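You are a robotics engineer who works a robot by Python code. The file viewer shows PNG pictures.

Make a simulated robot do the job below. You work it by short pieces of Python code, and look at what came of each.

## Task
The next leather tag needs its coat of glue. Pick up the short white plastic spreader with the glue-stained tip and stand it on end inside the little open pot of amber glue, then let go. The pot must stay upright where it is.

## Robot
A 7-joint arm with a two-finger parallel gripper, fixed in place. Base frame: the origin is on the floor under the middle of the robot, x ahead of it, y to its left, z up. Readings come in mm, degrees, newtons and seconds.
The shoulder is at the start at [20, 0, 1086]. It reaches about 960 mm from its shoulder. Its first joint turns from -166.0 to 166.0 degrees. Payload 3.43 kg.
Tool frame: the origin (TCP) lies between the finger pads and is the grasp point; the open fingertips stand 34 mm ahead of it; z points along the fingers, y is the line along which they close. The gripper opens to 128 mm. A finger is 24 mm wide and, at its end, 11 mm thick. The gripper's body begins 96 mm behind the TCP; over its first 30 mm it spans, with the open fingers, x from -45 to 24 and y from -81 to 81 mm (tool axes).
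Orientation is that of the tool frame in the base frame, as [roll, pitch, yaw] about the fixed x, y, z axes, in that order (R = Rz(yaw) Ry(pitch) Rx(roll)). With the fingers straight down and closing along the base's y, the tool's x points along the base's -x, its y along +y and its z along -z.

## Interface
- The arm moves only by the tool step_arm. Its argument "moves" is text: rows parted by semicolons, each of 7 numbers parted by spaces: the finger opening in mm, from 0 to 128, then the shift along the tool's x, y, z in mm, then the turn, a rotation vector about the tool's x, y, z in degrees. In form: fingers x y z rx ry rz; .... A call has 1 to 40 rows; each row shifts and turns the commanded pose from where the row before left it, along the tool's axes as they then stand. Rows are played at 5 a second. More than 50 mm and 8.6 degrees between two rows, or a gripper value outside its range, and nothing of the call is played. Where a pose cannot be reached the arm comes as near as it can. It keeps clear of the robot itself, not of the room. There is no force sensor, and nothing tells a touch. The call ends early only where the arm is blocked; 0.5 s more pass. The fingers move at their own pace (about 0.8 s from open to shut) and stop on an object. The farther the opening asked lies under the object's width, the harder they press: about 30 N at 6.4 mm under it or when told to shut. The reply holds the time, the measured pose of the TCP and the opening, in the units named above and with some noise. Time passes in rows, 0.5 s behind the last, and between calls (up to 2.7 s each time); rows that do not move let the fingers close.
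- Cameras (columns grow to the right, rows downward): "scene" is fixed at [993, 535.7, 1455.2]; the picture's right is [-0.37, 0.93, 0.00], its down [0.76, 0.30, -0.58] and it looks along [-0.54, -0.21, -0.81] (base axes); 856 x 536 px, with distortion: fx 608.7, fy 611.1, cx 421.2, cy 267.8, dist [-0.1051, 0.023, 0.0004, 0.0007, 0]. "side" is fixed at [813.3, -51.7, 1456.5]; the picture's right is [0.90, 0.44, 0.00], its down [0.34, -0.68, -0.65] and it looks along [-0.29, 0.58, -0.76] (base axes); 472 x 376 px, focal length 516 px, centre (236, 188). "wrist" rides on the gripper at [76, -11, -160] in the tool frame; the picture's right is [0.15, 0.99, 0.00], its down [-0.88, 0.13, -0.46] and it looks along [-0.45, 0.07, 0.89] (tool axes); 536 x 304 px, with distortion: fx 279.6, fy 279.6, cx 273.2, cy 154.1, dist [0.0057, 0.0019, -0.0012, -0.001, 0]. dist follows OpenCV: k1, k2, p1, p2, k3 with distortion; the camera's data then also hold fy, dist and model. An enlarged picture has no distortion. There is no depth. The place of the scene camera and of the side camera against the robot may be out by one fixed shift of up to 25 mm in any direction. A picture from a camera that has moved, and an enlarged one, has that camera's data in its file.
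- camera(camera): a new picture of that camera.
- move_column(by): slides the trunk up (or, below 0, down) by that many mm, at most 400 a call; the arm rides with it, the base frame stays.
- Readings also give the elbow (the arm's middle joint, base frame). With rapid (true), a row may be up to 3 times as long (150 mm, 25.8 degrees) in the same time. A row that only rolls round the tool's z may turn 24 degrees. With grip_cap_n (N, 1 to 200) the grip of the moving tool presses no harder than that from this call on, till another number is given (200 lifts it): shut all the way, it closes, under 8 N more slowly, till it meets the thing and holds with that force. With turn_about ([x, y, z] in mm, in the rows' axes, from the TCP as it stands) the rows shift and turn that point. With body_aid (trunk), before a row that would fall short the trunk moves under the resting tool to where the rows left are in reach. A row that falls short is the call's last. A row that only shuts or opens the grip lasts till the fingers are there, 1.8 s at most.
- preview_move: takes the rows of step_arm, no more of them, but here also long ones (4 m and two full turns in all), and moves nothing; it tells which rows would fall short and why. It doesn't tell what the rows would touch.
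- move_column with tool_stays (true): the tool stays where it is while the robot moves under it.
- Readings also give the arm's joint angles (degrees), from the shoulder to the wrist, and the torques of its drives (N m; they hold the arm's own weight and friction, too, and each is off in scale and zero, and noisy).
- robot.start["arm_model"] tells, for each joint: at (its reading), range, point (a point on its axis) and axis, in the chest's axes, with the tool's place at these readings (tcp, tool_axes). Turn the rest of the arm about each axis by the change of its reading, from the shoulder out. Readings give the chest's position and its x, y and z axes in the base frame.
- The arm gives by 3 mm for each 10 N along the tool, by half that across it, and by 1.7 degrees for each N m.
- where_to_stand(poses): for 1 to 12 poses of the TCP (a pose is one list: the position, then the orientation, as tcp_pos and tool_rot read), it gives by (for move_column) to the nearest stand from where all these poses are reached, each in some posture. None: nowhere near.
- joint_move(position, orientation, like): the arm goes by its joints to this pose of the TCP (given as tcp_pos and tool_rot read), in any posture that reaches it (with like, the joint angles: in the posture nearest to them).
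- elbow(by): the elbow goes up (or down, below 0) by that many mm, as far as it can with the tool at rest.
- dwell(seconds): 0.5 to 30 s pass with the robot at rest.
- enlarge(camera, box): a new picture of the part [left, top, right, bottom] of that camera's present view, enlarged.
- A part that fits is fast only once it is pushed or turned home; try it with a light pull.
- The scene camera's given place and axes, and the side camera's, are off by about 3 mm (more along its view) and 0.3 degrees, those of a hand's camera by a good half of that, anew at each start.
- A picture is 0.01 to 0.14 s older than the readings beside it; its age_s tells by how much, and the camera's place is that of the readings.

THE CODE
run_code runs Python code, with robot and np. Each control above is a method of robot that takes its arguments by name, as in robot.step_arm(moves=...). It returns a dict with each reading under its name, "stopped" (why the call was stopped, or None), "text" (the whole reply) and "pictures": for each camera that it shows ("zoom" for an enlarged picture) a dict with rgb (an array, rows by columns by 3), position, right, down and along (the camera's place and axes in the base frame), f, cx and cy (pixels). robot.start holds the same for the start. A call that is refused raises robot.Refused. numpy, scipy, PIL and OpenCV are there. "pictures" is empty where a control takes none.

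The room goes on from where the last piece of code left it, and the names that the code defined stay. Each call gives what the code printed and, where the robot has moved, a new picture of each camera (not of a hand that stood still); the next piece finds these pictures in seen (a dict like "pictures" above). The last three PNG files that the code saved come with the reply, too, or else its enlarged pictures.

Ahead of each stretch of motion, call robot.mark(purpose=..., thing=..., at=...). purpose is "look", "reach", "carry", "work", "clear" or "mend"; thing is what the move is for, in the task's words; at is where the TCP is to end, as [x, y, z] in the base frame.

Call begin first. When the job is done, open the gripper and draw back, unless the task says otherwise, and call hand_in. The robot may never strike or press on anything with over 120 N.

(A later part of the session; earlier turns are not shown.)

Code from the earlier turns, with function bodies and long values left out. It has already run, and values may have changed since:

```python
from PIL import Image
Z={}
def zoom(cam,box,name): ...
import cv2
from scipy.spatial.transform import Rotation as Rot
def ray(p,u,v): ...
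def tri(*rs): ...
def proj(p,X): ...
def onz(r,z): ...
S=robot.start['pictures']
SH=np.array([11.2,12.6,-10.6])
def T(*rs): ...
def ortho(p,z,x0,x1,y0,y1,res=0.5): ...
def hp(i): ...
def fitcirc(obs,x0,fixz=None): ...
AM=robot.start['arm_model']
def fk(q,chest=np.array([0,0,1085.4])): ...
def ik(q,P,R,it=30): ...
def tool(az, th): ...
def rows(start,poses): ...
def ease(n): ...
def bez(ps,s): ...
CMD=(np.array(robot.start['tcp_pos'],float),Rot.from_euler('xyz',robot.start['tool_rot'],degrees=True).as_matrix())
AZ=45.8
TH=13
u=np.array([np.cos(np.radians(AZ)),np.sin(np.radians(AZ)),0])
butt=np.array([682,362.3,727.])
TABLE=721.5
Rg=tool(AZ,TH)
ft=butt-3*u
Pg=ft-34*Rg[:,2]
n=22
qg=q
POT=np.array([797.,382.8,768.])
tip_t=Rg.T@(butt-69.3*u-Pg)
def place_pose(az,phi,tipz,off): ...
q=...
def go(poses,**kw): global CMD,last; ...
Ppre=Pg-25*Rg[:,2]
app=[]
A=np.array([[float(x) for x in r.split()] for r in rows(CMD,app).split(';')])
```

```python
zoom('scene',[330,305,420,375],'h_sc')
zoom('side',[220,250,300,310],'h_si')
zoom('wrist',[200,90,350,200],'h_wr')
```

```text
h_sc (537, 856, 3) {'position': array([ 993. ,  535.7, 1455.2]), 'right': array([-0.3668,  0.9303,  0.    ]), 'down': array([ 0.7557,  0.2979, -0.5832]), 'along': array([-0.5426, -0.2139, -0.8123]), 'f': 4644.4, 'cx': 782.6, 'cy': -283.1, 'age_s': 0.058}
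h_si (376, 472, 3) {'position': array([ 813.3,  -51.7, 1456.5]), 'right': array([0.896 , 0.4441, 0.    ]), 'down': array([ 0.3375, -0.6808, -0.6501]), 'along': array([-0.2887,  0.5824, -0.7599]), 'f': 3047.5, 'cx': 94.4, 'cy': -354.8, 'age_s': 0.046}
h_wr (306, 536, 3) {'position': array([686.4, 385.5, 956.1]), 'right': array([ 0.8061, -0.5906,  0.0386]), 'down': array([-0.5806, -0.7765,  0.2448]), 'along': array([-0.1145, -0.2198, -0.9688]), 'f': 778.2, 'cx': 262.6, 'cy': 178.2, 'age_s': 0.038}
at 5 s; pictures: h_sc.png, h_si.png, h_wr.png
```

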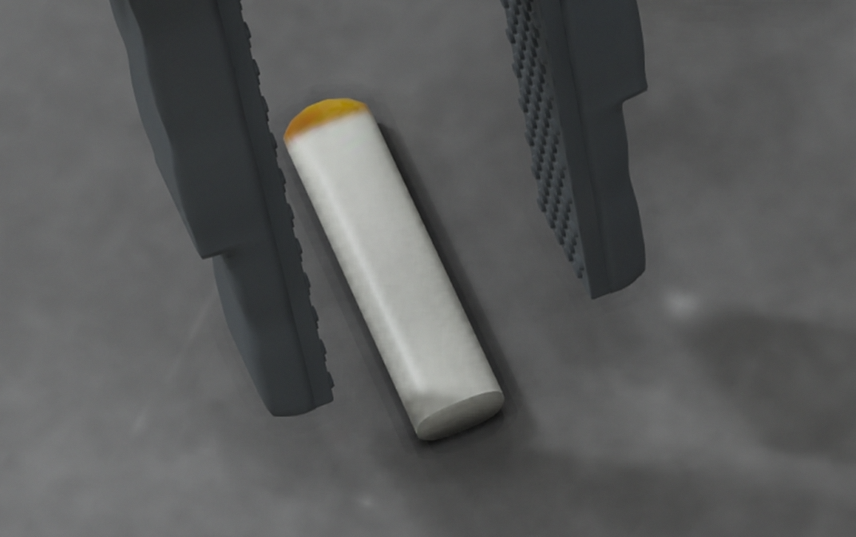

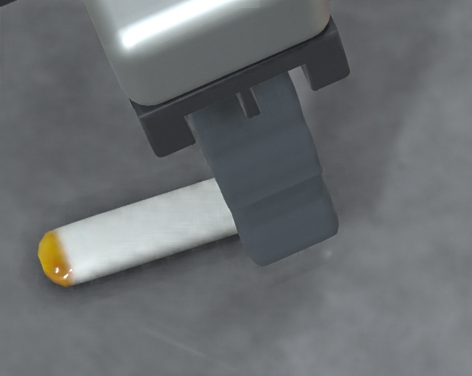

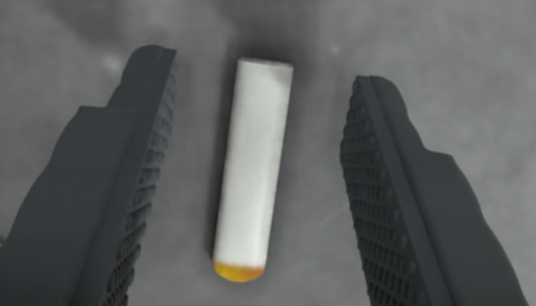

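```python
def meas(r): return np.array(r['tcp_pos'],float),Rot.from_euler('xyz',r['tool_rot'],degrees=True).as_matrix()
Pm,Rm=CMD
def fingers(P,R,g):
    L=[]
    for s in (-1,1):
        c=[P+R@np.array([x,s*(g/2+y),34]) for x,y in [(-11,0),(11,0),(11,9),(-11,9)]]
        L+= [(c[i],c[(i+1)%4]) for i in range(4)]
        L+= [(P+R@np.array([x,s*g/2,34]),P+R@np.array([x,s*g/2,10])) for x in (-11,11)]
    return L
def draw(p,L,sh,col=(255,0,0),im=None):
    im=p['rgb'].copy() if im is None else im
    for a,b in L:
        uv=proj(p,np.array([a,b])-sh)
        cv2.line(im,tuple(np.round(uv[0]).astype(int)),tuple(np.round(uv[1]).astype(int)),col,1)
    return im
v=np.array([-u[1],u[0],0])
sp=[(butt+8*v,butt-8*v),(butt+8*v,butt+8*v-69.3*u),(butt-8*v,butt-8*v-69.3*u),(butt+8*v-69.3*u,butt-8*v-69.3*u)]
for n,sh in (('h_sc',SH),('h_si',SH),('h_wr',0)):
    im=draw(Z[n],fingers(Pm,Rm,44),sh);im=draw(Z[n],sp,sh,(0,255,0),im)
    Image.fromarray(im).save(n+'_o.png')
def rs(n,uu,vv):
    o,d=ray(Z[n],uu,vv);return (o+(0 if 'wr' in n else SH),d)
X,e=tri(rs('h_sc',276,415),rs('h_si',338,232));print('outer corner',X,e,Rm.T@(X-Pm))
print('wrist/scene butt top',tri(rs('h_sc',457,401),rs('h_wr',266,62)))
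print('wrist/side tip',tri(rs('h_si',39,261),rs('h_wr',238,282)))
print('spot',tri(rs('h_sc',681,302),rs('h_wr',111.5,67)))
```

```text
outer corner [705.9 340.9 754.8] [0.2, 0.2] [10.91891474 32.05349672 30.91075752]
wrist/scene butt top (array([681. , 361.2, 729.1]), [0.3, 0.3])
wrist/side tip (array([634. , 311.9, 729.6]), [0.2, 0.2])
spot (array([641.8, 386.5, 714.5]), [0.5, 0.5])
at 5 s; pictures: h_sc_o.png, h_si_o.png, h_wr_o.png
```

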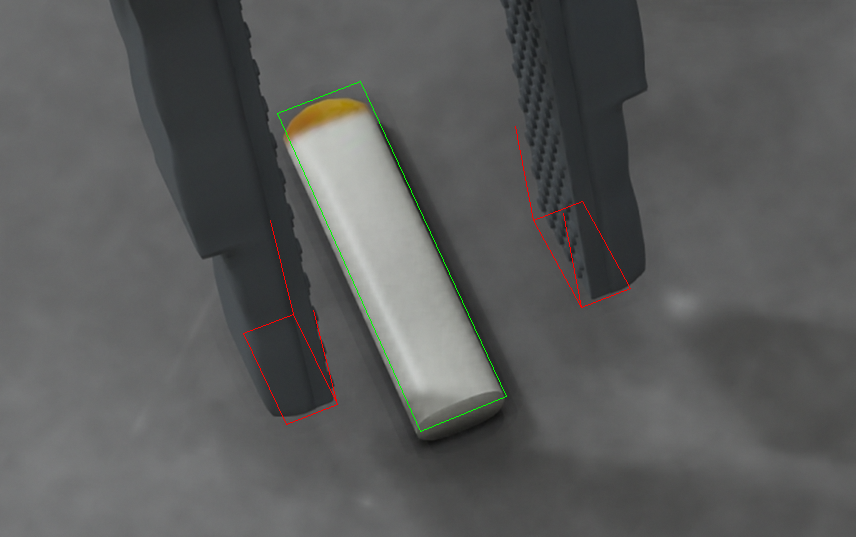

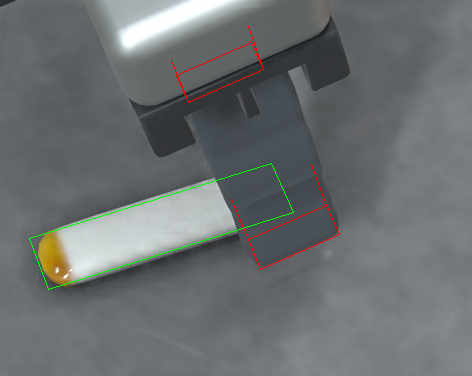

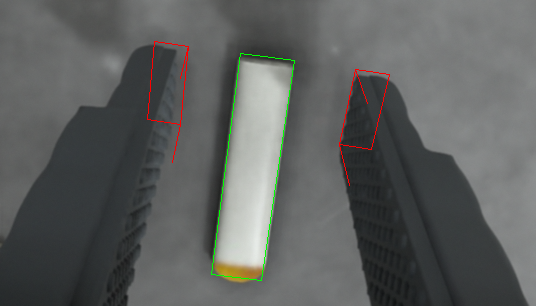

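```python
P0=np.array(robot.start['tcp_pos']);R0=Rot.from_euler('xyz',robot.start['tool_rot'],degrees=True).as_matrix()
X,e=tri(rs('sc_f',84,197),rs('si_f',153,272));print(X,e,R0.T@(X-P0))
X,e=tri(rs('sc_f',98,344),rs('si_f',176,351));print(X,e,R0.T@(X-P0))
X,e=tri(rs('h_sc',203,258),rs('h_si',324,174));print(X,e,Rm.T@(X-Pm))
X,e=tri(rs('h_sc',203,258),rs('h_si',324,174),rs('h_wr',453,155));print(X,e,Rm.T@(X-Pm))
Image.fromarray(np.clip(cv2.resize(Z['h_si']['rgb'][140:290,200:380],None,fx=4,fy=4,interpolation=cv2.INTER_CUBIC)*2.0,0,255).astype(np.uint8)).save('c1.png')
```

```text
[ 395.4  355.  1024.4] [0.4, 0.4] [-14.5 -79.  -11.7]
[390.3 359.8 978.6] [0.9, 0.9] [ -9.4 -74.2  34.1]
[703.5 331.  797. ] [0.1, 0.1] [ 11.86602817  37.23484578 -12.18061747]
[703.3 330.5 797.5] [0.7, 0.4, 1.0] [ 11.49337622  37.44004621 -12.779803  ]
at 5 s; pictures: c1.png
```

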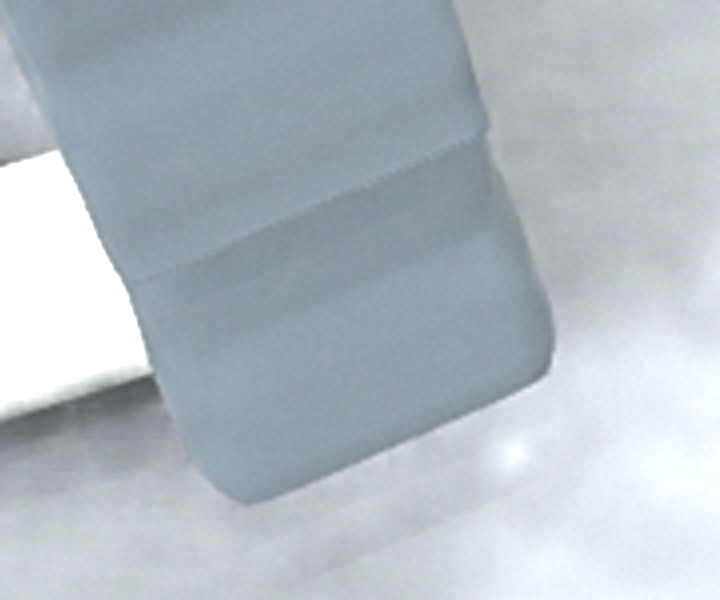

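```python
Pg2=Pg+np.array([0,0,-0.3])-0.5*u
robot.mark(purpose='reach',thing='white plastic spreader',at=Pg2.round(1).tolist())
P1=CMD[0]
r=go([(g,P1+(Pg2-P1)*s,Rg) for g,s in [(38,.3),(32,.7),(32,.92),(32,1)]]+[(32,Pg2,Rg),(0,Pg2,Rg),(0,Pg2,Rg)],grip_cap_n=20)
zoom('scene',[330,305,420,375],'g_sc')
zoom('side',[220,250,300,310],'g_si')
zoom('wrist',[200,90,350,220],'g_wr')
```

```text
time: 7.1
tcp_pos: [673.2, 352.8, 759.2]
tool_rot: [179.7, -13.0, 45.8]
grip_width: 15.0
joint angles: [-34.4, 79.4, -23.0, 38.4, 32.0, 53.6, 149.6]
joint torques: [1.54, -24.73, -1.51, -5.52, -0.04, 0.33, 0.12]
elbow: [322.4, 193.1, 1118.3]
joints allow a turn about the tool's z of: [20.0, -340.0]
trunk travel left (down, up): [-150.0, 174.0]
chest position: [0.1, -0.1, 1085.4]
chest axes: [[1.0, 0.0, 0.0], [0.0, 1.0, 0.0], [0.0, 0.0, 1.0]]
err [-1.  -1.5  1.4] [-0.2  -0.21 -0.07]
g_sc (537, 856, 3) {'position': array([ 993. ,  535.7, 1455.2]), 'right': array([-0.3668,  0.9303,  0.    ]), 'down': array([ 0.7557,  0.2979, -0.5832]), 'along': array([-0.5426, -0.2139, -0.8123]), 'f': 4644.4, 'cx': 782.6, 'cy': -283.1, 'age_s': 0.077}
g_si (376, 472, 3) {'position': array([ 813.3,  -51.7, 1456.5]), 'right': array([0.896 , 0.4441, 0.    ]), 'down': array([ 0.3375, -0.6808, -0.6501]), 'along': array([-0.2887,  0.5824, -0.7599]), 'f': 3047.5, 'cx': 94.4, 'cy': -354.8, 'age_s': 0.065}
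g_wr (306, 536, 3) {'position': array([690.2, 389.5, 930.4]), 'right': array([ 0.8074, -0.5889,  0.0375]), 'down': array([-0.5786, -0.7775,  0.2462]), 'along': array([-0.1158, -0.2205, -0.9685]), 'f': 658.4, 'cx': 263.4, 'cy': 150.7, 'age_s': 0.024}
at 7 s; pictures: scene, wrist, side, g_sc.png, g_si.png, g_wr.png
```

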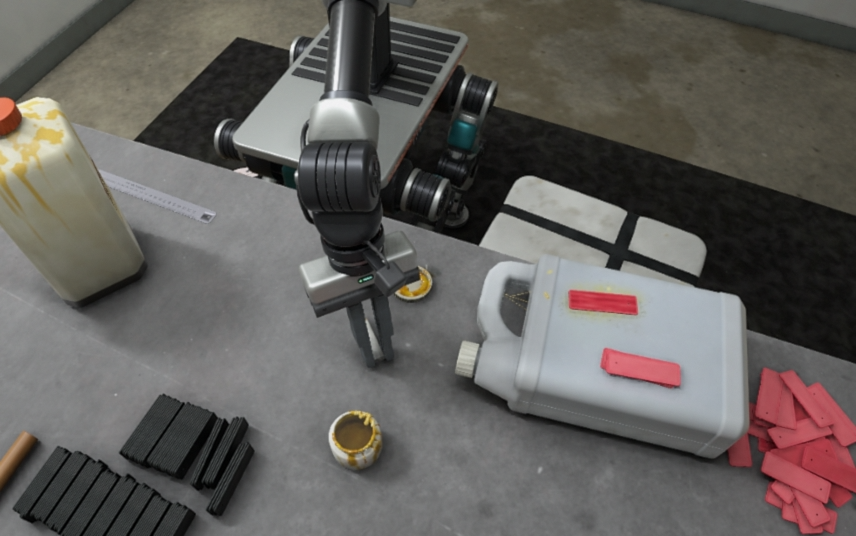

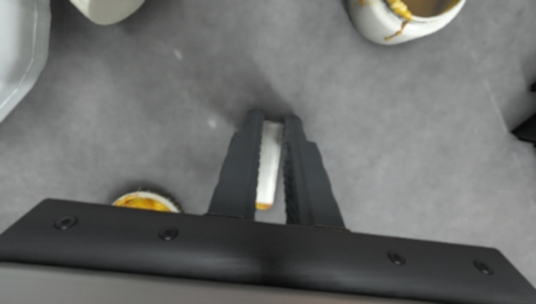

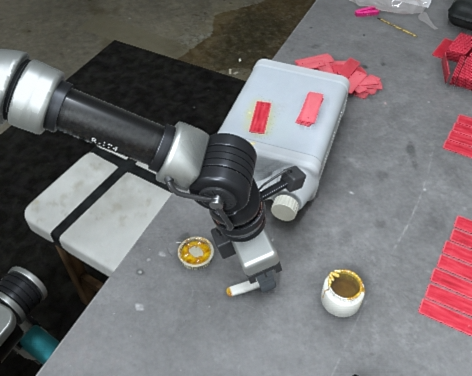

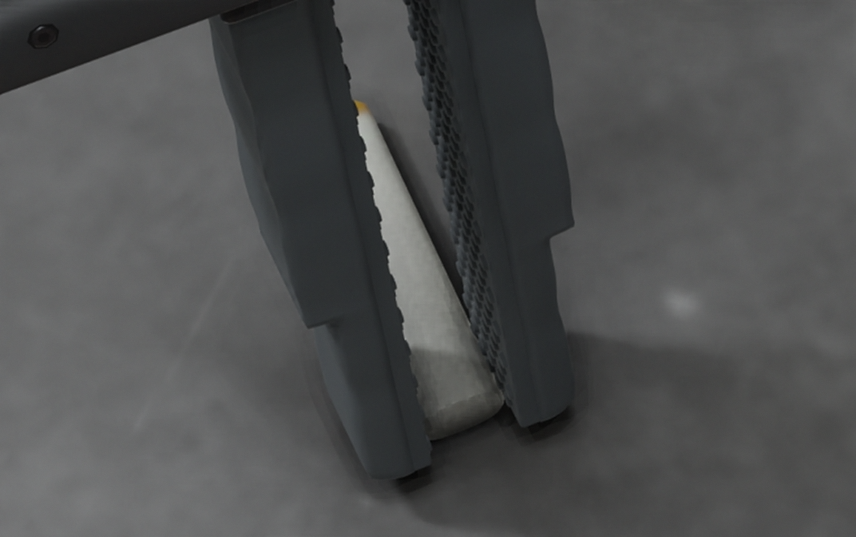

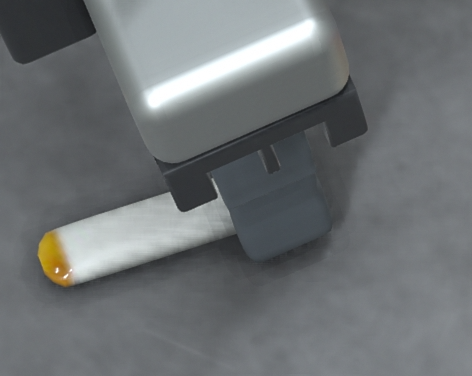

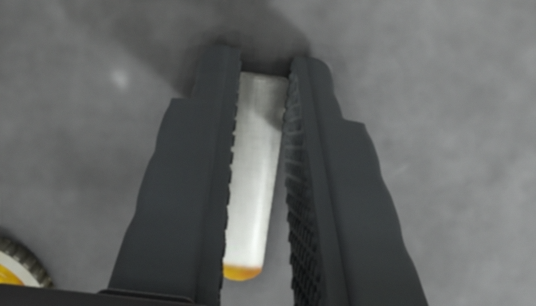

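```python
X,e=tri(rs('g_sc',308,328),rs('g_si',316,180));print(X,e,CMD[1].T@(X-CMD[0]))
tip_t=Rg.T@(butt-69.3*u-CMD[0]);print(tip_t)
PHI=16
Pa,Ra=place_pose(AZ,PHI,786,-3)
Pb,Rb=place_pose(AZ,PHI,725,4)
car=[]
P1=CMD[0]
for s in ease(18):
    car.append((0,bez([P1,P1+[0,0,90],Pa+[-25,-10,25],Pa],s),tool(AZ,TH+(90-PHI)*s**1.3)))
A=np.array([[float(x) for x in r.split()] for r in rows(CMD,car).split(';')])
print(np.linalg.norm(A[:,1:4],axis=1).max(),np.linalg.norm(A[:,4:],axis=1).max())
for g,P,R in car: print(P.round(),(P+R@tip_t).round(),(P+34*R[:,2]).round())
pv=robot.preview_move(moves=rows(CMD,car+[(0,Pa+(Pb-Pa)*s,Rb) for s in (.25,.5,.75,1,1.05)]))
print({k:v for k,v in pv.items() if k!='pictures'})
```

```text
[697.1 343.7 770.6] [0.4, 0.4] [ 11.00590131  23.79262109 -10.59265619]
[-6.35904179e+01  2.16611854e-14  1.69322856e+01]
15.342262870906627 6.278
[674. 354. 760.] [634. 313. 729.] [680. 360. 727.]
[675. 354. 768.] [634. 313. 736.] [680. 360. 735.]
[676. 354. 780.] [637. 314. 746.] [683. 361. 747.]
[680. 355. 795.] [642. 316. 758.] [688. 363. 763.]
[685. 355. 809.] [649. 318. 768.] [695. 365. 778.]
[693. 356. 821.] [659. 321. 776.] [704. 367. 791.]
[701. 357. 831.] [670. 325. 783.] [714. 370. 803.]
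[710. 358. 840.] [683. 329. 788.] [725. 373. 813.]
[721. 359. 847.] [696. 334. 791.] [737. 376. 822.]
[731. 360. 853.] [711. 339. 794.] [749. 378. 830.]
[741. 362. 856.] [725. 345. 795.] [761. 381. 837.]
[752. 363. 859.] [740. 351. 795.] [772. 384. 842.]
[761. 365. 859.] [755. 358. 794.] [783. 387. 846.]
[770. 367. 858.] [768. 365. 792.] [793. 390. 848.]
[778. 368. 856.] [781. 371. 790.] [801. 392. 849.]
[782. 370. 853.] [789. 377. 788.] [806. 394. 849.]
[785. 371. 851.] [793. 380. 786.] [808. 395. 849.]
[785. 371. 850.] [795. 381. 786.] [809. 395. 849.]
{'stopped': None, 'text': 'every row is in reach', 'every row is in reach': ''}
at 7 s; pictures: scene, wrist, side
```

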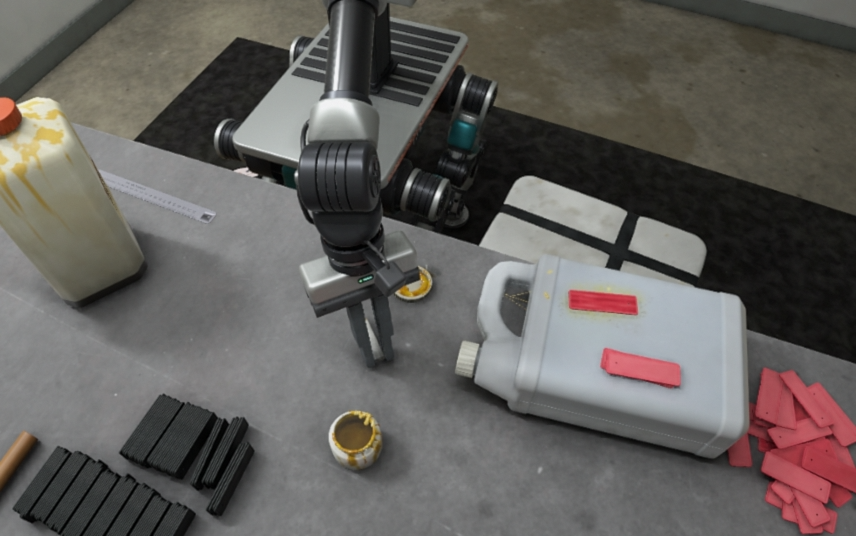

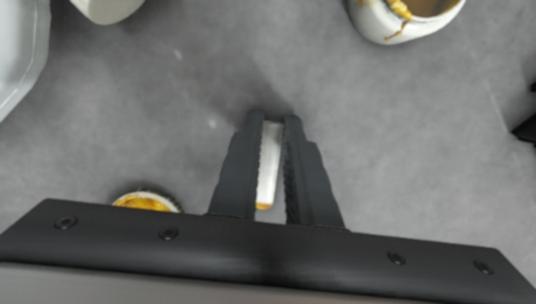

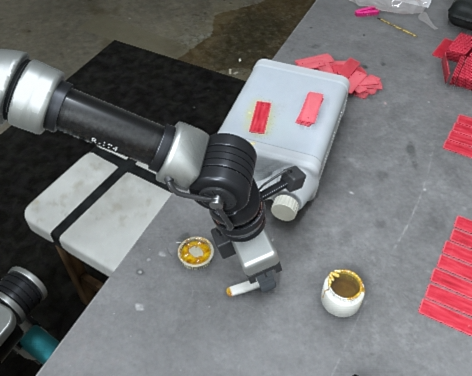

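```python
robot.mark(purpose='carry',thing='white plastic spreader',at=Pb.round(1).tolist())
r=go(car)
zoom('scene',[290,360,430,490],'a_sc')
zoom('side',[285,215,405,325],'a_si')
zoom('wrist',[180,80,370,230],'a_wr')
```

```text
time: 11.3
tcp_pos: [787.4, 369.5, 852.2]
tool_rot: [-174.7, -87.0, 40.4]
grip_width: 14.9
joint angles: [11.1, 118.9, 102.9, 56.6, 27.7, 3.4, 31.5]
joint torques: [1.17, -20.91, 8.79, 4.59, -0.25, 1.96, 0.18]
elbow: [340.7, -26.5, 919.4]
joints allow a turn about the tool's z of: [180.0, -210.0]
trunk travel left (down, up): [-150.0, 174.0]
chest position: [-0.4, -0.1, 1087.1]
chest axes: [[1.0, 0.0, 0.0], [0.0, 1.0, 0.0], [0.0, 0.0, 1.0]]
err [ 2.  -1.4  1.8] [ 0.2   0.19 -0.11]
a_sc (537, 856, 3) {'position': array([ 993. ,  535.7, 1455.2]), 'right': array([-0.3668,  0.9303,  0.    ]), 'down': array([ 0.7557,  0.2979, -0.5832]), 'along': array([-0.5426, -0.2139, -0.8123]), 'f': 2446.9, 'cx': 678.9, 'cy': -370.0, 'age_s': 0.063}
a_si (376, 472, 3) {'position': array([ 813.3,  -51.7, 1456.5]), 'right': array([0.896 , 0.4441, 0.    ]), 'down': array([ 0.3375, -0.6808, -0.6501]), 'along': array([-0.2887,  0.5824, -0.7599]), 'f': 1765.6, 'cx': -136.6, 'cy': -92.3, 'age_s': 0.051}
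a_wr (306, 536, 3) {'position': array([669. , 265.6, 936.1]), 'right': array([ 0.7123, -0.6874,  0.1419]), 'down': array([-0.2602, -0.4465, -0.8562]), 'along': array([ 0.6519,  0.5729, -0.4969]), 'f': 571.0, 'cx': 263.9, 'cy': 151.0, 'age_s': 0.043}
at 11 s; pictures: scene, wrist, side, a_sc.png, a_si.png, a_wr.png
```

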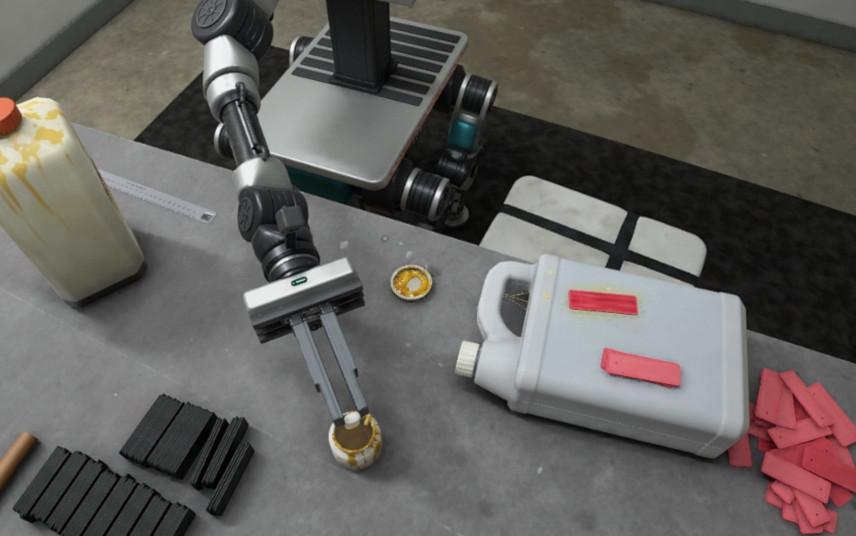

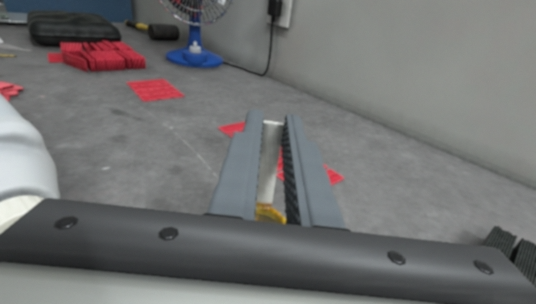

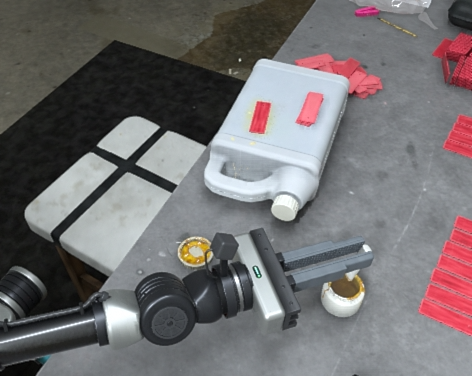

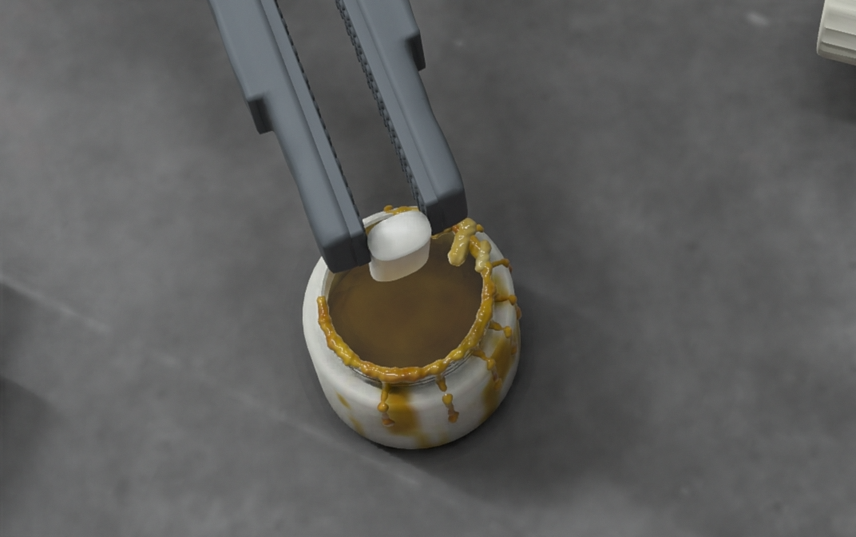

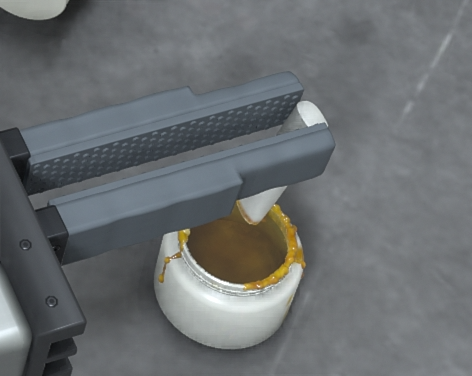

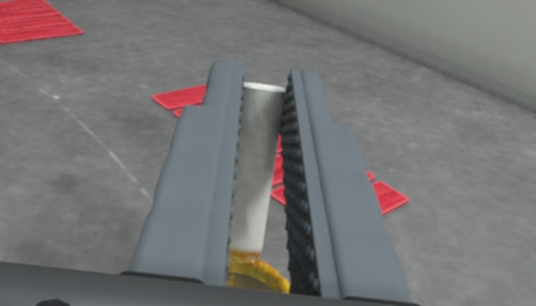

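```python
zoom('scene',[325,395,385,445],'b_sc')
zoom('side',[325,235,385,295],'b_si')
Pm,Rm=CMD
print('butt',tri(rs('a_sc',399,235),rs('a_si',305,117)),'model',(Pm+Rm@(Rg.T@(butt-Pg2))).round(1))
print('tip model',Pm+Rm@tip_t)
# box on the underside of the hand, from the grip-time side picture
for uv in [(207,222),(222,253),(214,240)]:
    o,d=ray(S['side'],*uv);o=o+SH
    ot=Rg.T@(o-Pg2);dt=Rg.T@d
    print([(ot+dt*(y-ot[1])/dt[1]).round() for y in (-20,0,20)])
def spmodel(P,R,bt,tt):
    a=(tt-bt)/np.linalg.norm(tt-bt);y=np.array([0,1.,0]);n=np.cross(a,y);L=[]
    for c in (bt,tt-5*a):
        e=[P+R@(c+8*np.cos(t)*y+5.5*np.sin(t)*n) for t in np.linspace(0,2*np.pi,17)]
        L+=list(zip(e,e[1:]))
    L.append((P+R@bt,P+R@tt));return L
butt_t=Rg.T@(butt-Pg2)
ims=[]
for n,sh in (('b_sc',SH),('b_si',SH),('a_wr',0)):
    im=draw(Z[n],spmodel(Pm,Rm,butt_t,tip_t),sh);im=draw(Z[n],fingers(Pm,Rm,16),sh,(0,255,0),im)
    Image.fromarray(im).save(n+'_o.png')
```

```text
b_sc (537, 856, 3) {'position': array([ 993. ,  535.7, 1455.2]), 'right': array([-0.3668,  0.9303,  0.    ]), 'down': array([ 0.7557,  0.2979, -0.5832]), 'along': array([-0.5426, -0.2139, -0.8123]), 'f': 6372.1, 'cx': 1128.0, 'cy': -1332.4, 'age_s': 0.063}
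b_si (376, 472, 3) {'position': array([ 813.3,  -51.7, 1456.5]), 'right': array([0.896 , 0.4441, 0.    ]), 'down': array([ 0.3375, -0.6808, -0.6501]), 'along': array([-0.2887,  0.5824, -0.7599]), 'f': 3236.9, 'cx': -509.7, 'cy': -294.5, 'age_s': 0.051}
butt (array([808.3, 395.6, 851.3]), [1.3, 1.3]) model [808.2 394.3 852.6]
tip model [794.90850469 380.64926818 786.        ]
[array([ -44.,  -20., -150.]), array([ -43.,    0., -178.]), array([ -41.,   20., -206.])]
[array([-44., -20., -63.]), array([-43.,   0., -96.]), array([ -41.,   20., -128.])]
[array([ -46.,  -20., -103.]), array([ -45.,    0., -134.]), array([ -43.,   20., -164.])]
at 11 s; pictures: b_sc_o.png, b_si_o.png, a_wr_o.png
```

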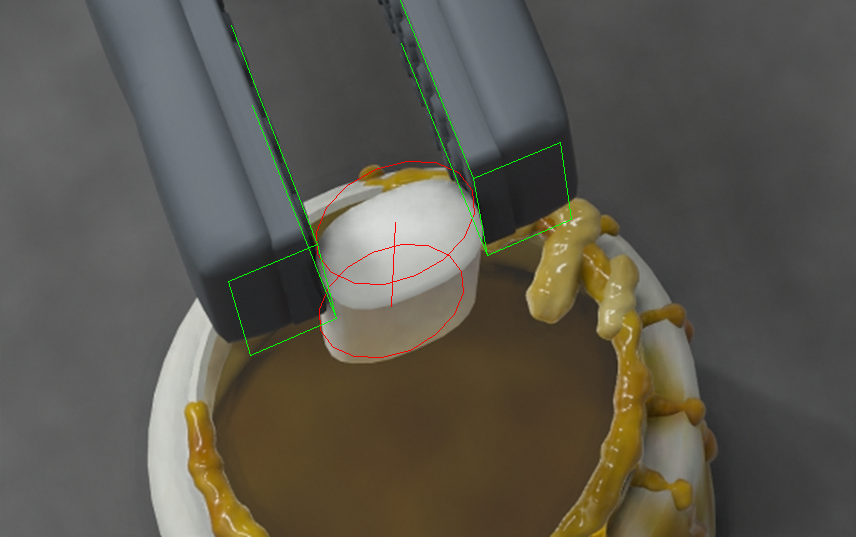

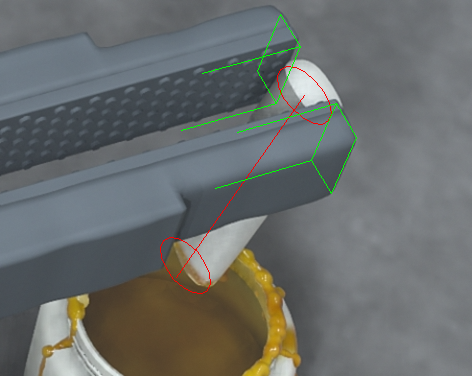

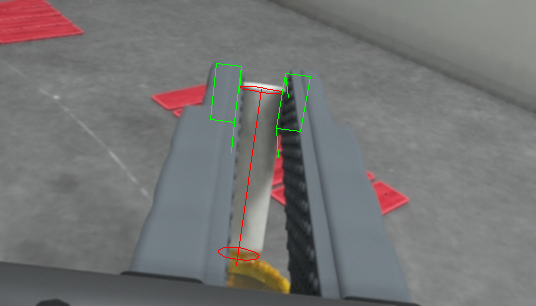

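```python
Xb,e=tri(rs('b_sc',399,243),rs('b_si',311,89));print(Xb,e,Xb-(Pm+Rm@butt_t))
def ik2(q,P,R,it=60):
    q=np.array(q,float);lo,hi=np.array(AM['range']).T;hi=hi+1
    for _ in range(it):
        p,r,_p=fk(q)
        e=np.r_[P-p,300*Rot.from_matrix(R@r.T).as_rotvec()]
        if np.linalg.norm(e)<0.05:break
        J=np.zeros((6,7))
        for i in range(7):
            d=q.copy();d[i]+=.01;p2,r2,_p=fk(d)
            J[:,i]=np.r_[p2-p,300*Rot.from_matrix(r2@r.T).as_rotvec()]/.01
        dq=J.T@np.linalg.solve(J@J.T+0.05*np.eye(6),e)
        bad=((q+dq>hi)|(q+dq<lo));J[:,bad]=0
        dq=J.T@np.linalg.solve(J@J.T+0.05*np.eye(6),e)
        q=np.clip(q+dq,lo,hi)
    return q,np.linalg.norm(e)
butt_t2=Rm.T@(Xb-Pm)
tip_t=Rm.T@(Pm+Rm@tip_t+1.0*u+np.array([0,0,.5])-Pm)
ax=Rm@(butt_t2-tip_t);print('lean',np.degrees(np.arctan2(ax@u,ax[2])),np.linalg.norm(ax))
PHI=14
Pb,Rb=place_pose(AZ,PHI,735,2.5)
t0=Pm+Rm@tip_t;t1=Pb+Rb@tip_t
des=[]
for s in ease(9):
    R=tool(AZ,90+TH-(16+(PHI-16)*s));des.append((0,t0+(t1-t0)*s-R@tip_t,R))
q=np.array(last['joint angles'])
q,e=ik2(q,Pm,Rm);print(q.round())
for g,P,R in des+[(0,des[-1][1]+[0,0,-10],des[-1][2])]:
    q,e=ik2(q,P,R);print(P.round(),q.round(),round(e,1),fk(q)[2][5].round())
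print(robot.preview_move(moves=rows(CMD,des+[(0,des[-1][1]+[0,0,-12],des[-1][2])]))['text'])
```

```text
[809.7 395.8 853.1] [0.5, 0.5] [1.47447844 1.45654287 0.48456447]
lean 16.85210803976344 69.58839945582051
[ 11. 119. 103.  57.  28.   4.  31.]
[786. 371. 848.] [ 11. 119. 103.  56.  28.   4.  31.] 0.0 [611. 191. 861.]
[786. 371. 842.] [ 11. 119. 102.  55.  34.   5.  26.] 0.0 [611. 191. 854.]
[786. 371. 835.] [ 10. 119. 101.  54.  38.   7.  22.] 0.0 [611. 192. 846.]
[786. 372. 828.] [  9. 119. 100.  52.  41.   9.  20.] 0.0 [611. 192. 837.]
[786. 372. 821.] [  9. 119.  99.  51.  42.  10.  19.] 0.0 [611. 192. 829.]
[787. 372. 813.] [  8. 119.  98.  49.  44.  12.  18.] 0.0 [612. 192. 820.]
[787. 372. 806.] [  7. 119.  97.  47.  45.  14.  18.] 0.0 [612. 192. 812.]
[787. 372. 800.] [  7. 119.  96.  45.  45.  15.  18.] 0.0 [612. 193. 805.]
[787. 373. 798.] [  6. 119.  96.  45.  46.  16.  18.] 0.0 [612. 193. 803.]
[787. 373. 788.] [  5. 119.  95.  42.  46.  18.  19.] 0.0 [612. 193. 793.]
every row is in reach
at 11 s; pictures: scene, wrist, side
```

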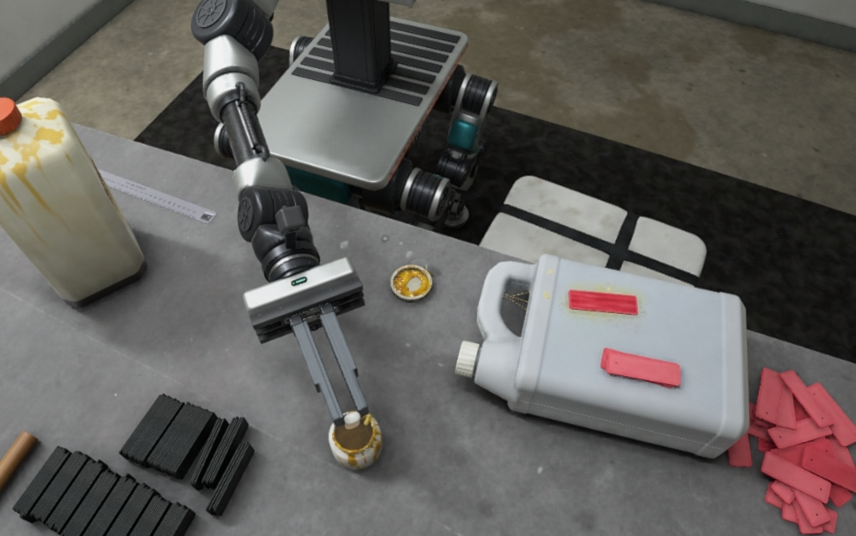

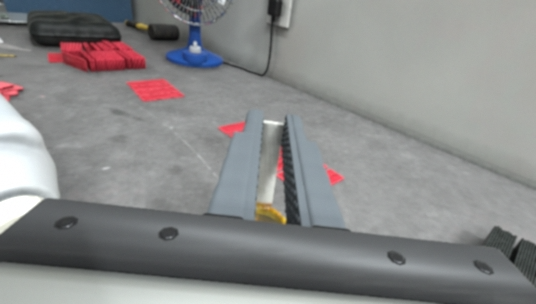

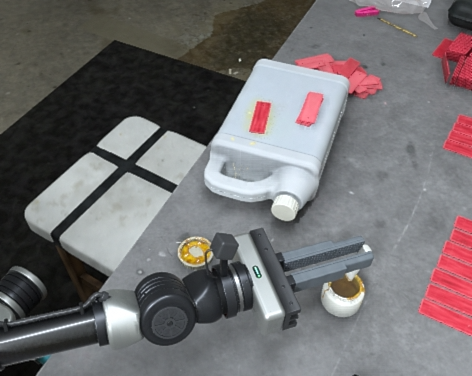

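```python
Pb,Rb=place_pose(AZ,PHI,736,2.5)
t1=Pb+Rb@tip_t
des=[]
for s in ease(8):
    R=tool(AZ,90+TH-(16+(PHI-16)*s));des.append((0,t0+(t1-t0)*s-R@tip_t,R))
robot.mark(purpose='carry',thing='white plastic spreader into the glue pot',at=(Pb+[0,0,-11]).round(1).tolist())
r=go(des)
zoom('scene',[315,395,395,475],'c_sc')
zoom('side',[310,245,385,320],'c_si')
zoom('wrist',[180,80,370,230],'c_wr')
Pm,Rm=CMD
def circ(c,rad): 
    e=[np.array(c)+rad*np.array([np.cos(t),np.sin(t),0]) for t in np.linspace(0,2*np.pi,37)];return list(zip(e,e[1:]))
for n,sh in (('c_sc',SH),('c_si',SH),('c_wr',0)):
    im=draw(Z[n],spmodel(Pm,Rm,butt_t2,tip_t),sh);im=draw(Z[n],fingers(Pm,Rm,16)+circ([796.6,382.4,768],22.3),sh,(0,255,0),im)
    Image.fromarray(im).save(n+'_o.png')
```

```text
time: 13.4
tcp_pos: [787.0, 372.0, 800.0]
tool_rot: [173.1, -89.0, 52.7]
grip_width: 14.9
joint angles: [6.5, 117.6, 92.9, 45.0, 51.6, 16.8, 15.4]
joint torques: [2.03, -22.33, 7.61, 3.67, 0.01, 1.97, 0.12]
elbow: [338.8, 0.9, 921.4]
joints allow a turn about the tool's z of: [160.0, -190.0]
trunk travel left (down, up): [-151.0, 173.0]
chest position: [-0.4, -0.1, 1086.8]
chest axes: [[1.0, 0.0, 0.0], [0.0, 1.0, 0.0], [0.0, 0.0, 1.0]]
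err [-0.  -0.5  0.7] [-0.08 -0.09  0.  ]
c_sc (537, 856, 3) {'position': array([ 993. ,  535.7, 1455.2]), 'right': array([-0.3668,  0.9303,  0.    ]), 'down': array([ 0.7557,  0.2979, -0.5832]), 'along': array([-0.5426, -0.2139, -0.8123]), 'f': 3968.2, 'cx': 865.6, 'cy': -829.8, 'age_s': 0.04}
c_si (376, 472, 3) {'position': array([ 813.3,  -51.7, 1456.5]), 'right': array([0.896 , 0.4441, 0.    ]), 'down': array([ 0.3375, -0.6808, -0.6501]), 'along': array([-0.2887,  0.5824, -0.7599]), 'f': 2589.5, 'cx': -323.0, 'cy': -285.8, 'age_s': 0.094}
c_wr (306, 536, 3) {'position': array([667.4, 266.9, 880.1]), 'right': array([ 0.7123, -0.6864,  0.1464]), 'down': array([-0.2342, -0.4293, -0.8723]), 'along': array([ 0.6616,  0.5871, -0.4665]), 'f': 571.0, 'cx': 263.9, 'cy': 151.0, 'age_s': 0.053}
at 13 s; pictures: scene, wrist, side, c_sc_o.png, c_si_o.png, c_wr_o.png
```

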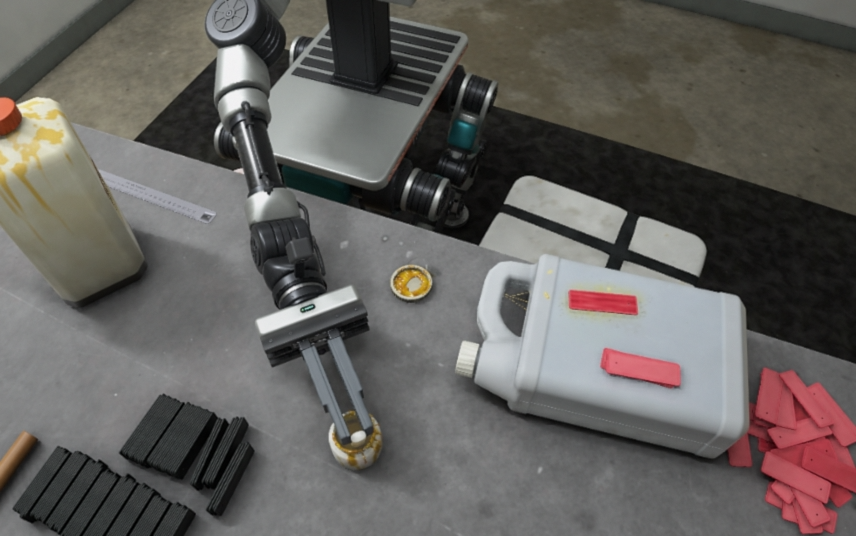

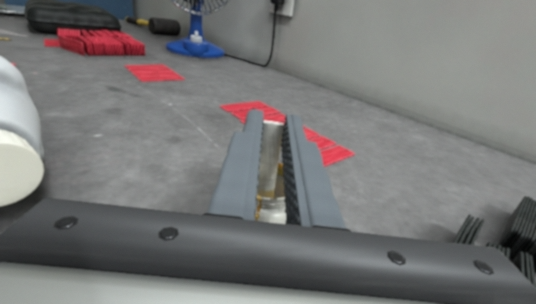

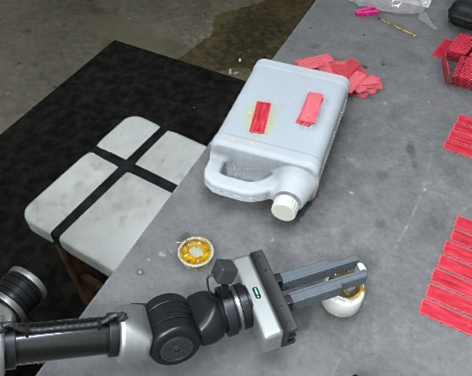

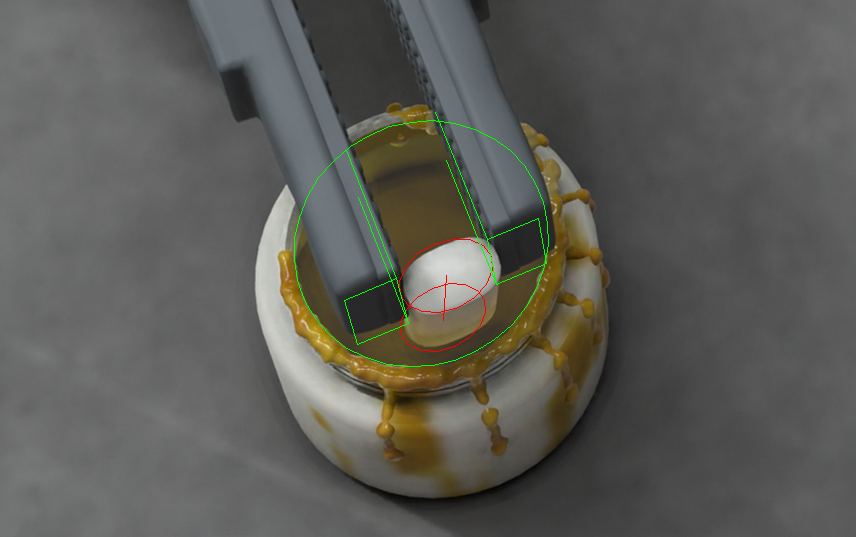

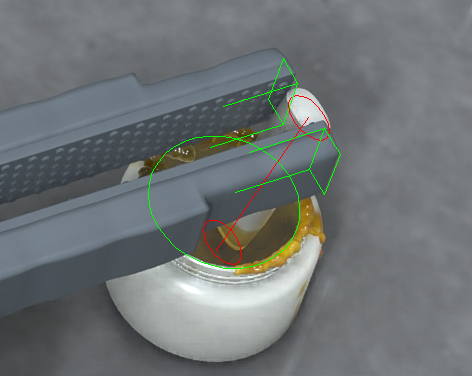

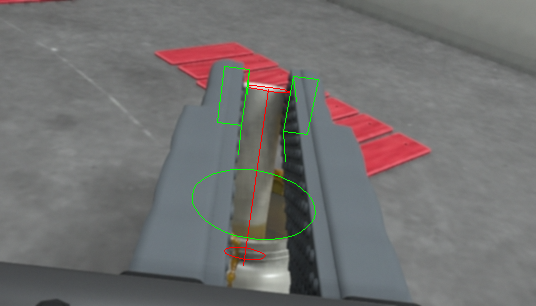

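```python
Pc,Rc=place_pose(AZ,PHI,725.3,3.8)
P1=CMD[0]
r=go([(0,P1+(Pc-P1)*s,Rc) for s in (.3,.65,.9,1)])
zoom('scene',[315,395,395,475],'d_sc')
zoom('side',[310,245,385,320],'d_si')
zoom('wrist',[180,80,370,230],'d_wr')
Pm,Rm=CMD
for n,sh in (('d_sc',SH),('d_si',SH),('d_wr',0)):
    im=draw(Z[n],spmodel(Pm,Rm,butt_t2,tip_t),sh);im=draw(Z[n],fingers(Pm,Rm,16)+circ([796.6,382.4,768],22.3),sh,(0,255,0),im)
    Image.fromarray(im).save(n+'_o.png')
```

```text
time: 14.5
tcp_pos: [788.4, 374.0, 789.8]
tool_rot: [172.5, -89.0, 53.3]
grip_width: 14.9
joint angles: [4.9, 116.1, 87.7, 41.8, 58.0, 20.2, 14.3]
joint torques: [1.74, -21.53, 7.78, 2.61, 0.01, 2.11, 0.09]
elbow: [345.8, 8.9, 924.9]
joints allow a turn about the tool's z of: [160.0, -190.0]
trunk travel left (down, up): [-151.0, 173.0]
chest position: [-0.4, -0.1, 1086.6]
chest axes: [[1.0, 0.0, 0.0], [0.0, 1.0, 0.0], [0.0, 0.0, 1.0]]
err [0.5 0.5 1.2] [-0.08 -0.1   0.  ]
d_sc (537, 856, 3) {'position': array([ 993. ,  535.7, 1455.2]), 'right': array([-0.3668,  0.9303,  0.    ]), 'down': array([ 0.7557,  0.2979, -0.5832]), 'along': array([-0.5426, -0.2139, -0.8123]), 'f': 3968.2, 'cx': 865.6, 'cy': -829.8, 'age_s': 0.052}
d_si (376, 472, 3) {'position': array([ 813.3,  -51.7, 1456.5]), 'right': array([0.896 , 0.4441, 0.    ]), 'down': array([ 0.3375, -0.6808, -0.6501]), 'along': array([-0.2887,  0.5824, -0.7599]), 'f': 2589.5, 'cx': -323.0, 'cy': -285.8, 'age_s': 0.04}
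d_wr (306, 536, 3) {'position': array([669.1, 268.5, 868.6]), 'right': array([ 0.7109, -0.6875,  0.1482]), 'down': array([-0.2342, -0.4301, -0.8719]), 'along': array([ 0.6632,  0.585 , -0.4667]), 'f': 571.0, 'cx': 263.9, 'cy': 151.0, 'age_s': 0.032}
at 15 s; pictures: scene, wrist, side, d_sc_o.png, d_si_o.png, d_wr_o.png
```

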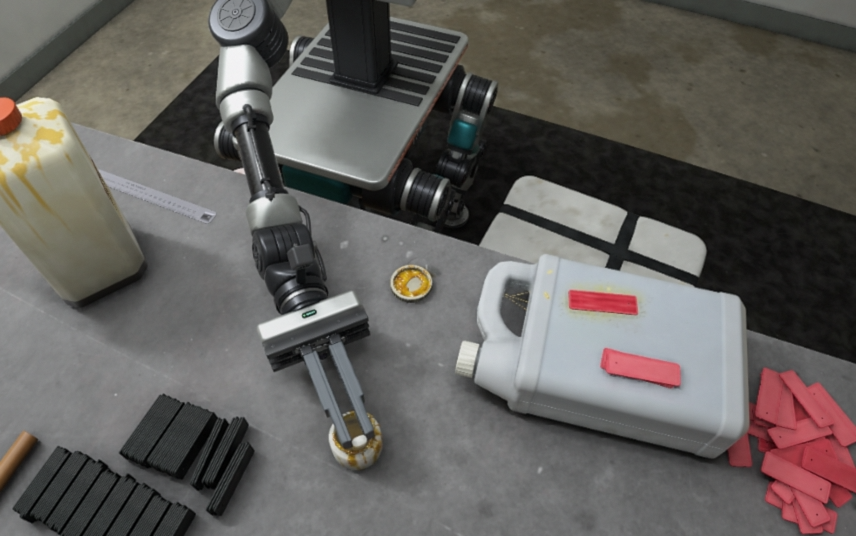

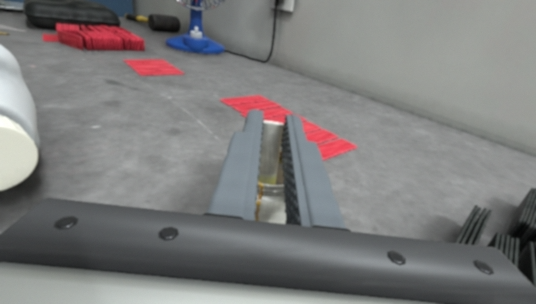

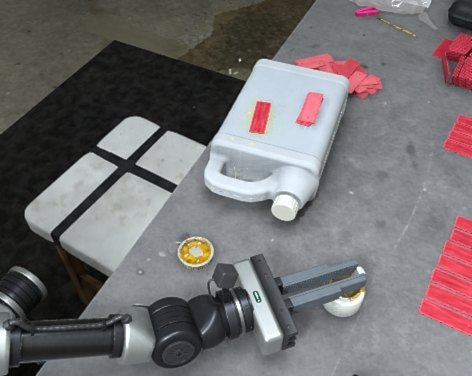

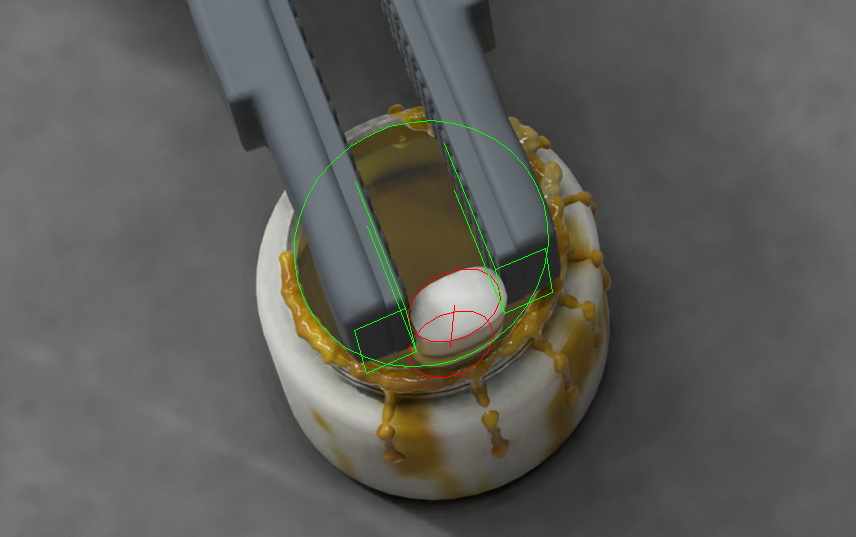

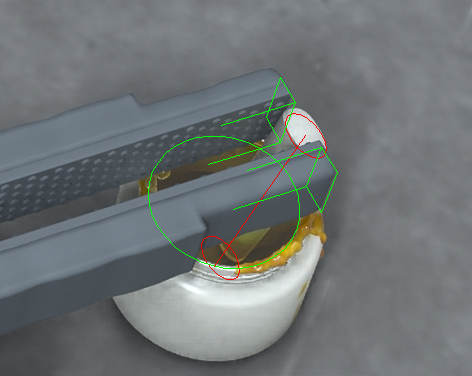

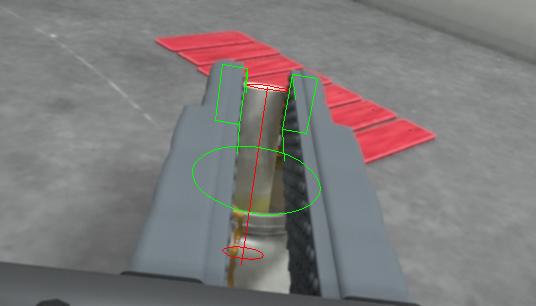

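```python
P1,R1=CMD
Pend=P1-75*u+np.array([0,0,75])
out=[(22,P1,R1),(32,P1,R1),(44,P1,R1),(48,P1,R1)]
for s in ease(7):
    out.append((48+12*s,bez([P1,P1-25*u+np.array([0,0,35]),Pend],s),R1))
print(robot.preview_move(moves=rows(CMD,out))['text'])
robot.mark(purpose='clear',thing='white plastic spreader',at=Pend.round(1).tolist())
r=go(out)
zoom('scene',[315,395,395,475],'e_sc')
zoom('side',[305,240,390,325],'e_si')
zoom('wrist',[180,100,370,250],'e_wr')
```

```text
every row is in reach
time: 18.6
tcp_pos: [735.6, 318.5, 862.5]
tool_rot: [176.1, -88.7, 49.9]
grip_width: 59.7
joint angles: [26.5, 111.0, 81.5, 77.1, 108.7, 13.9, -36.8]
joint torques: [1.37, -18.16, 11.27, 2.99, -0.48, 1.69, 0.16]
elbow: [332.5, -116.4, 953.0]
joints allow a turn about the tool's z of: [230.0, -210.0]
trunk travel left (down, up): [-151.0, 173.0]
chest position: [0.2, -0.0, 1088.3]
chest axes: [[1.0, 0.0, 0.0], [0.0, 1.0, 0.0], [0.0, 0.0, 1.0]]
err [-0.  -1.2 -1.1] [-0.27  0.14  0.2 ]
e_sc (537, 856, 3) {'position': array([ 993. ,  535.7, 1455.2]), 'right': array([-0.3668,  0.9303,  0.    ]), 'down': array([ 0.7557,  0.2979, -0.5832]), 'along': array([-0.5426, -0.2139, -0.8123]), 'f': 3968.2, 'cx': 865.6, 'cy': -829.8, 'age_s': 0.072}
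e_si (376, 472, 3) {'position': array([ 813.3,  -51.7, 1456.5]), 'right': array([0.896 , 0.4441, 0.    ]), 'down': array([ 0.3375, -0.6808, -0.6501]), 'along': array([-0.2887,  0.5824, -0.7599]), 'f': 2284.9, 'cx': -257.2, 'cy': -230.0, 'age_s': 0.06}
e_wr (306, 536, 3) {'position': array([616.6, 214.4, 942.4]), 'right': array([ 0.7134, -0.6851,  0.1471]), 'down': array([-0.2356, -0.4322, -0.8704]), 'along': array([ 0.6599,  0.5863, -0.4698]), 'f': 570.7, 'cx': 264.0, 'cy': 110.2, 'age_s': 0.052}
at 19 s; pictures: scene, wrist, side, e_sc.png, e_si.png, e_wr.png
```

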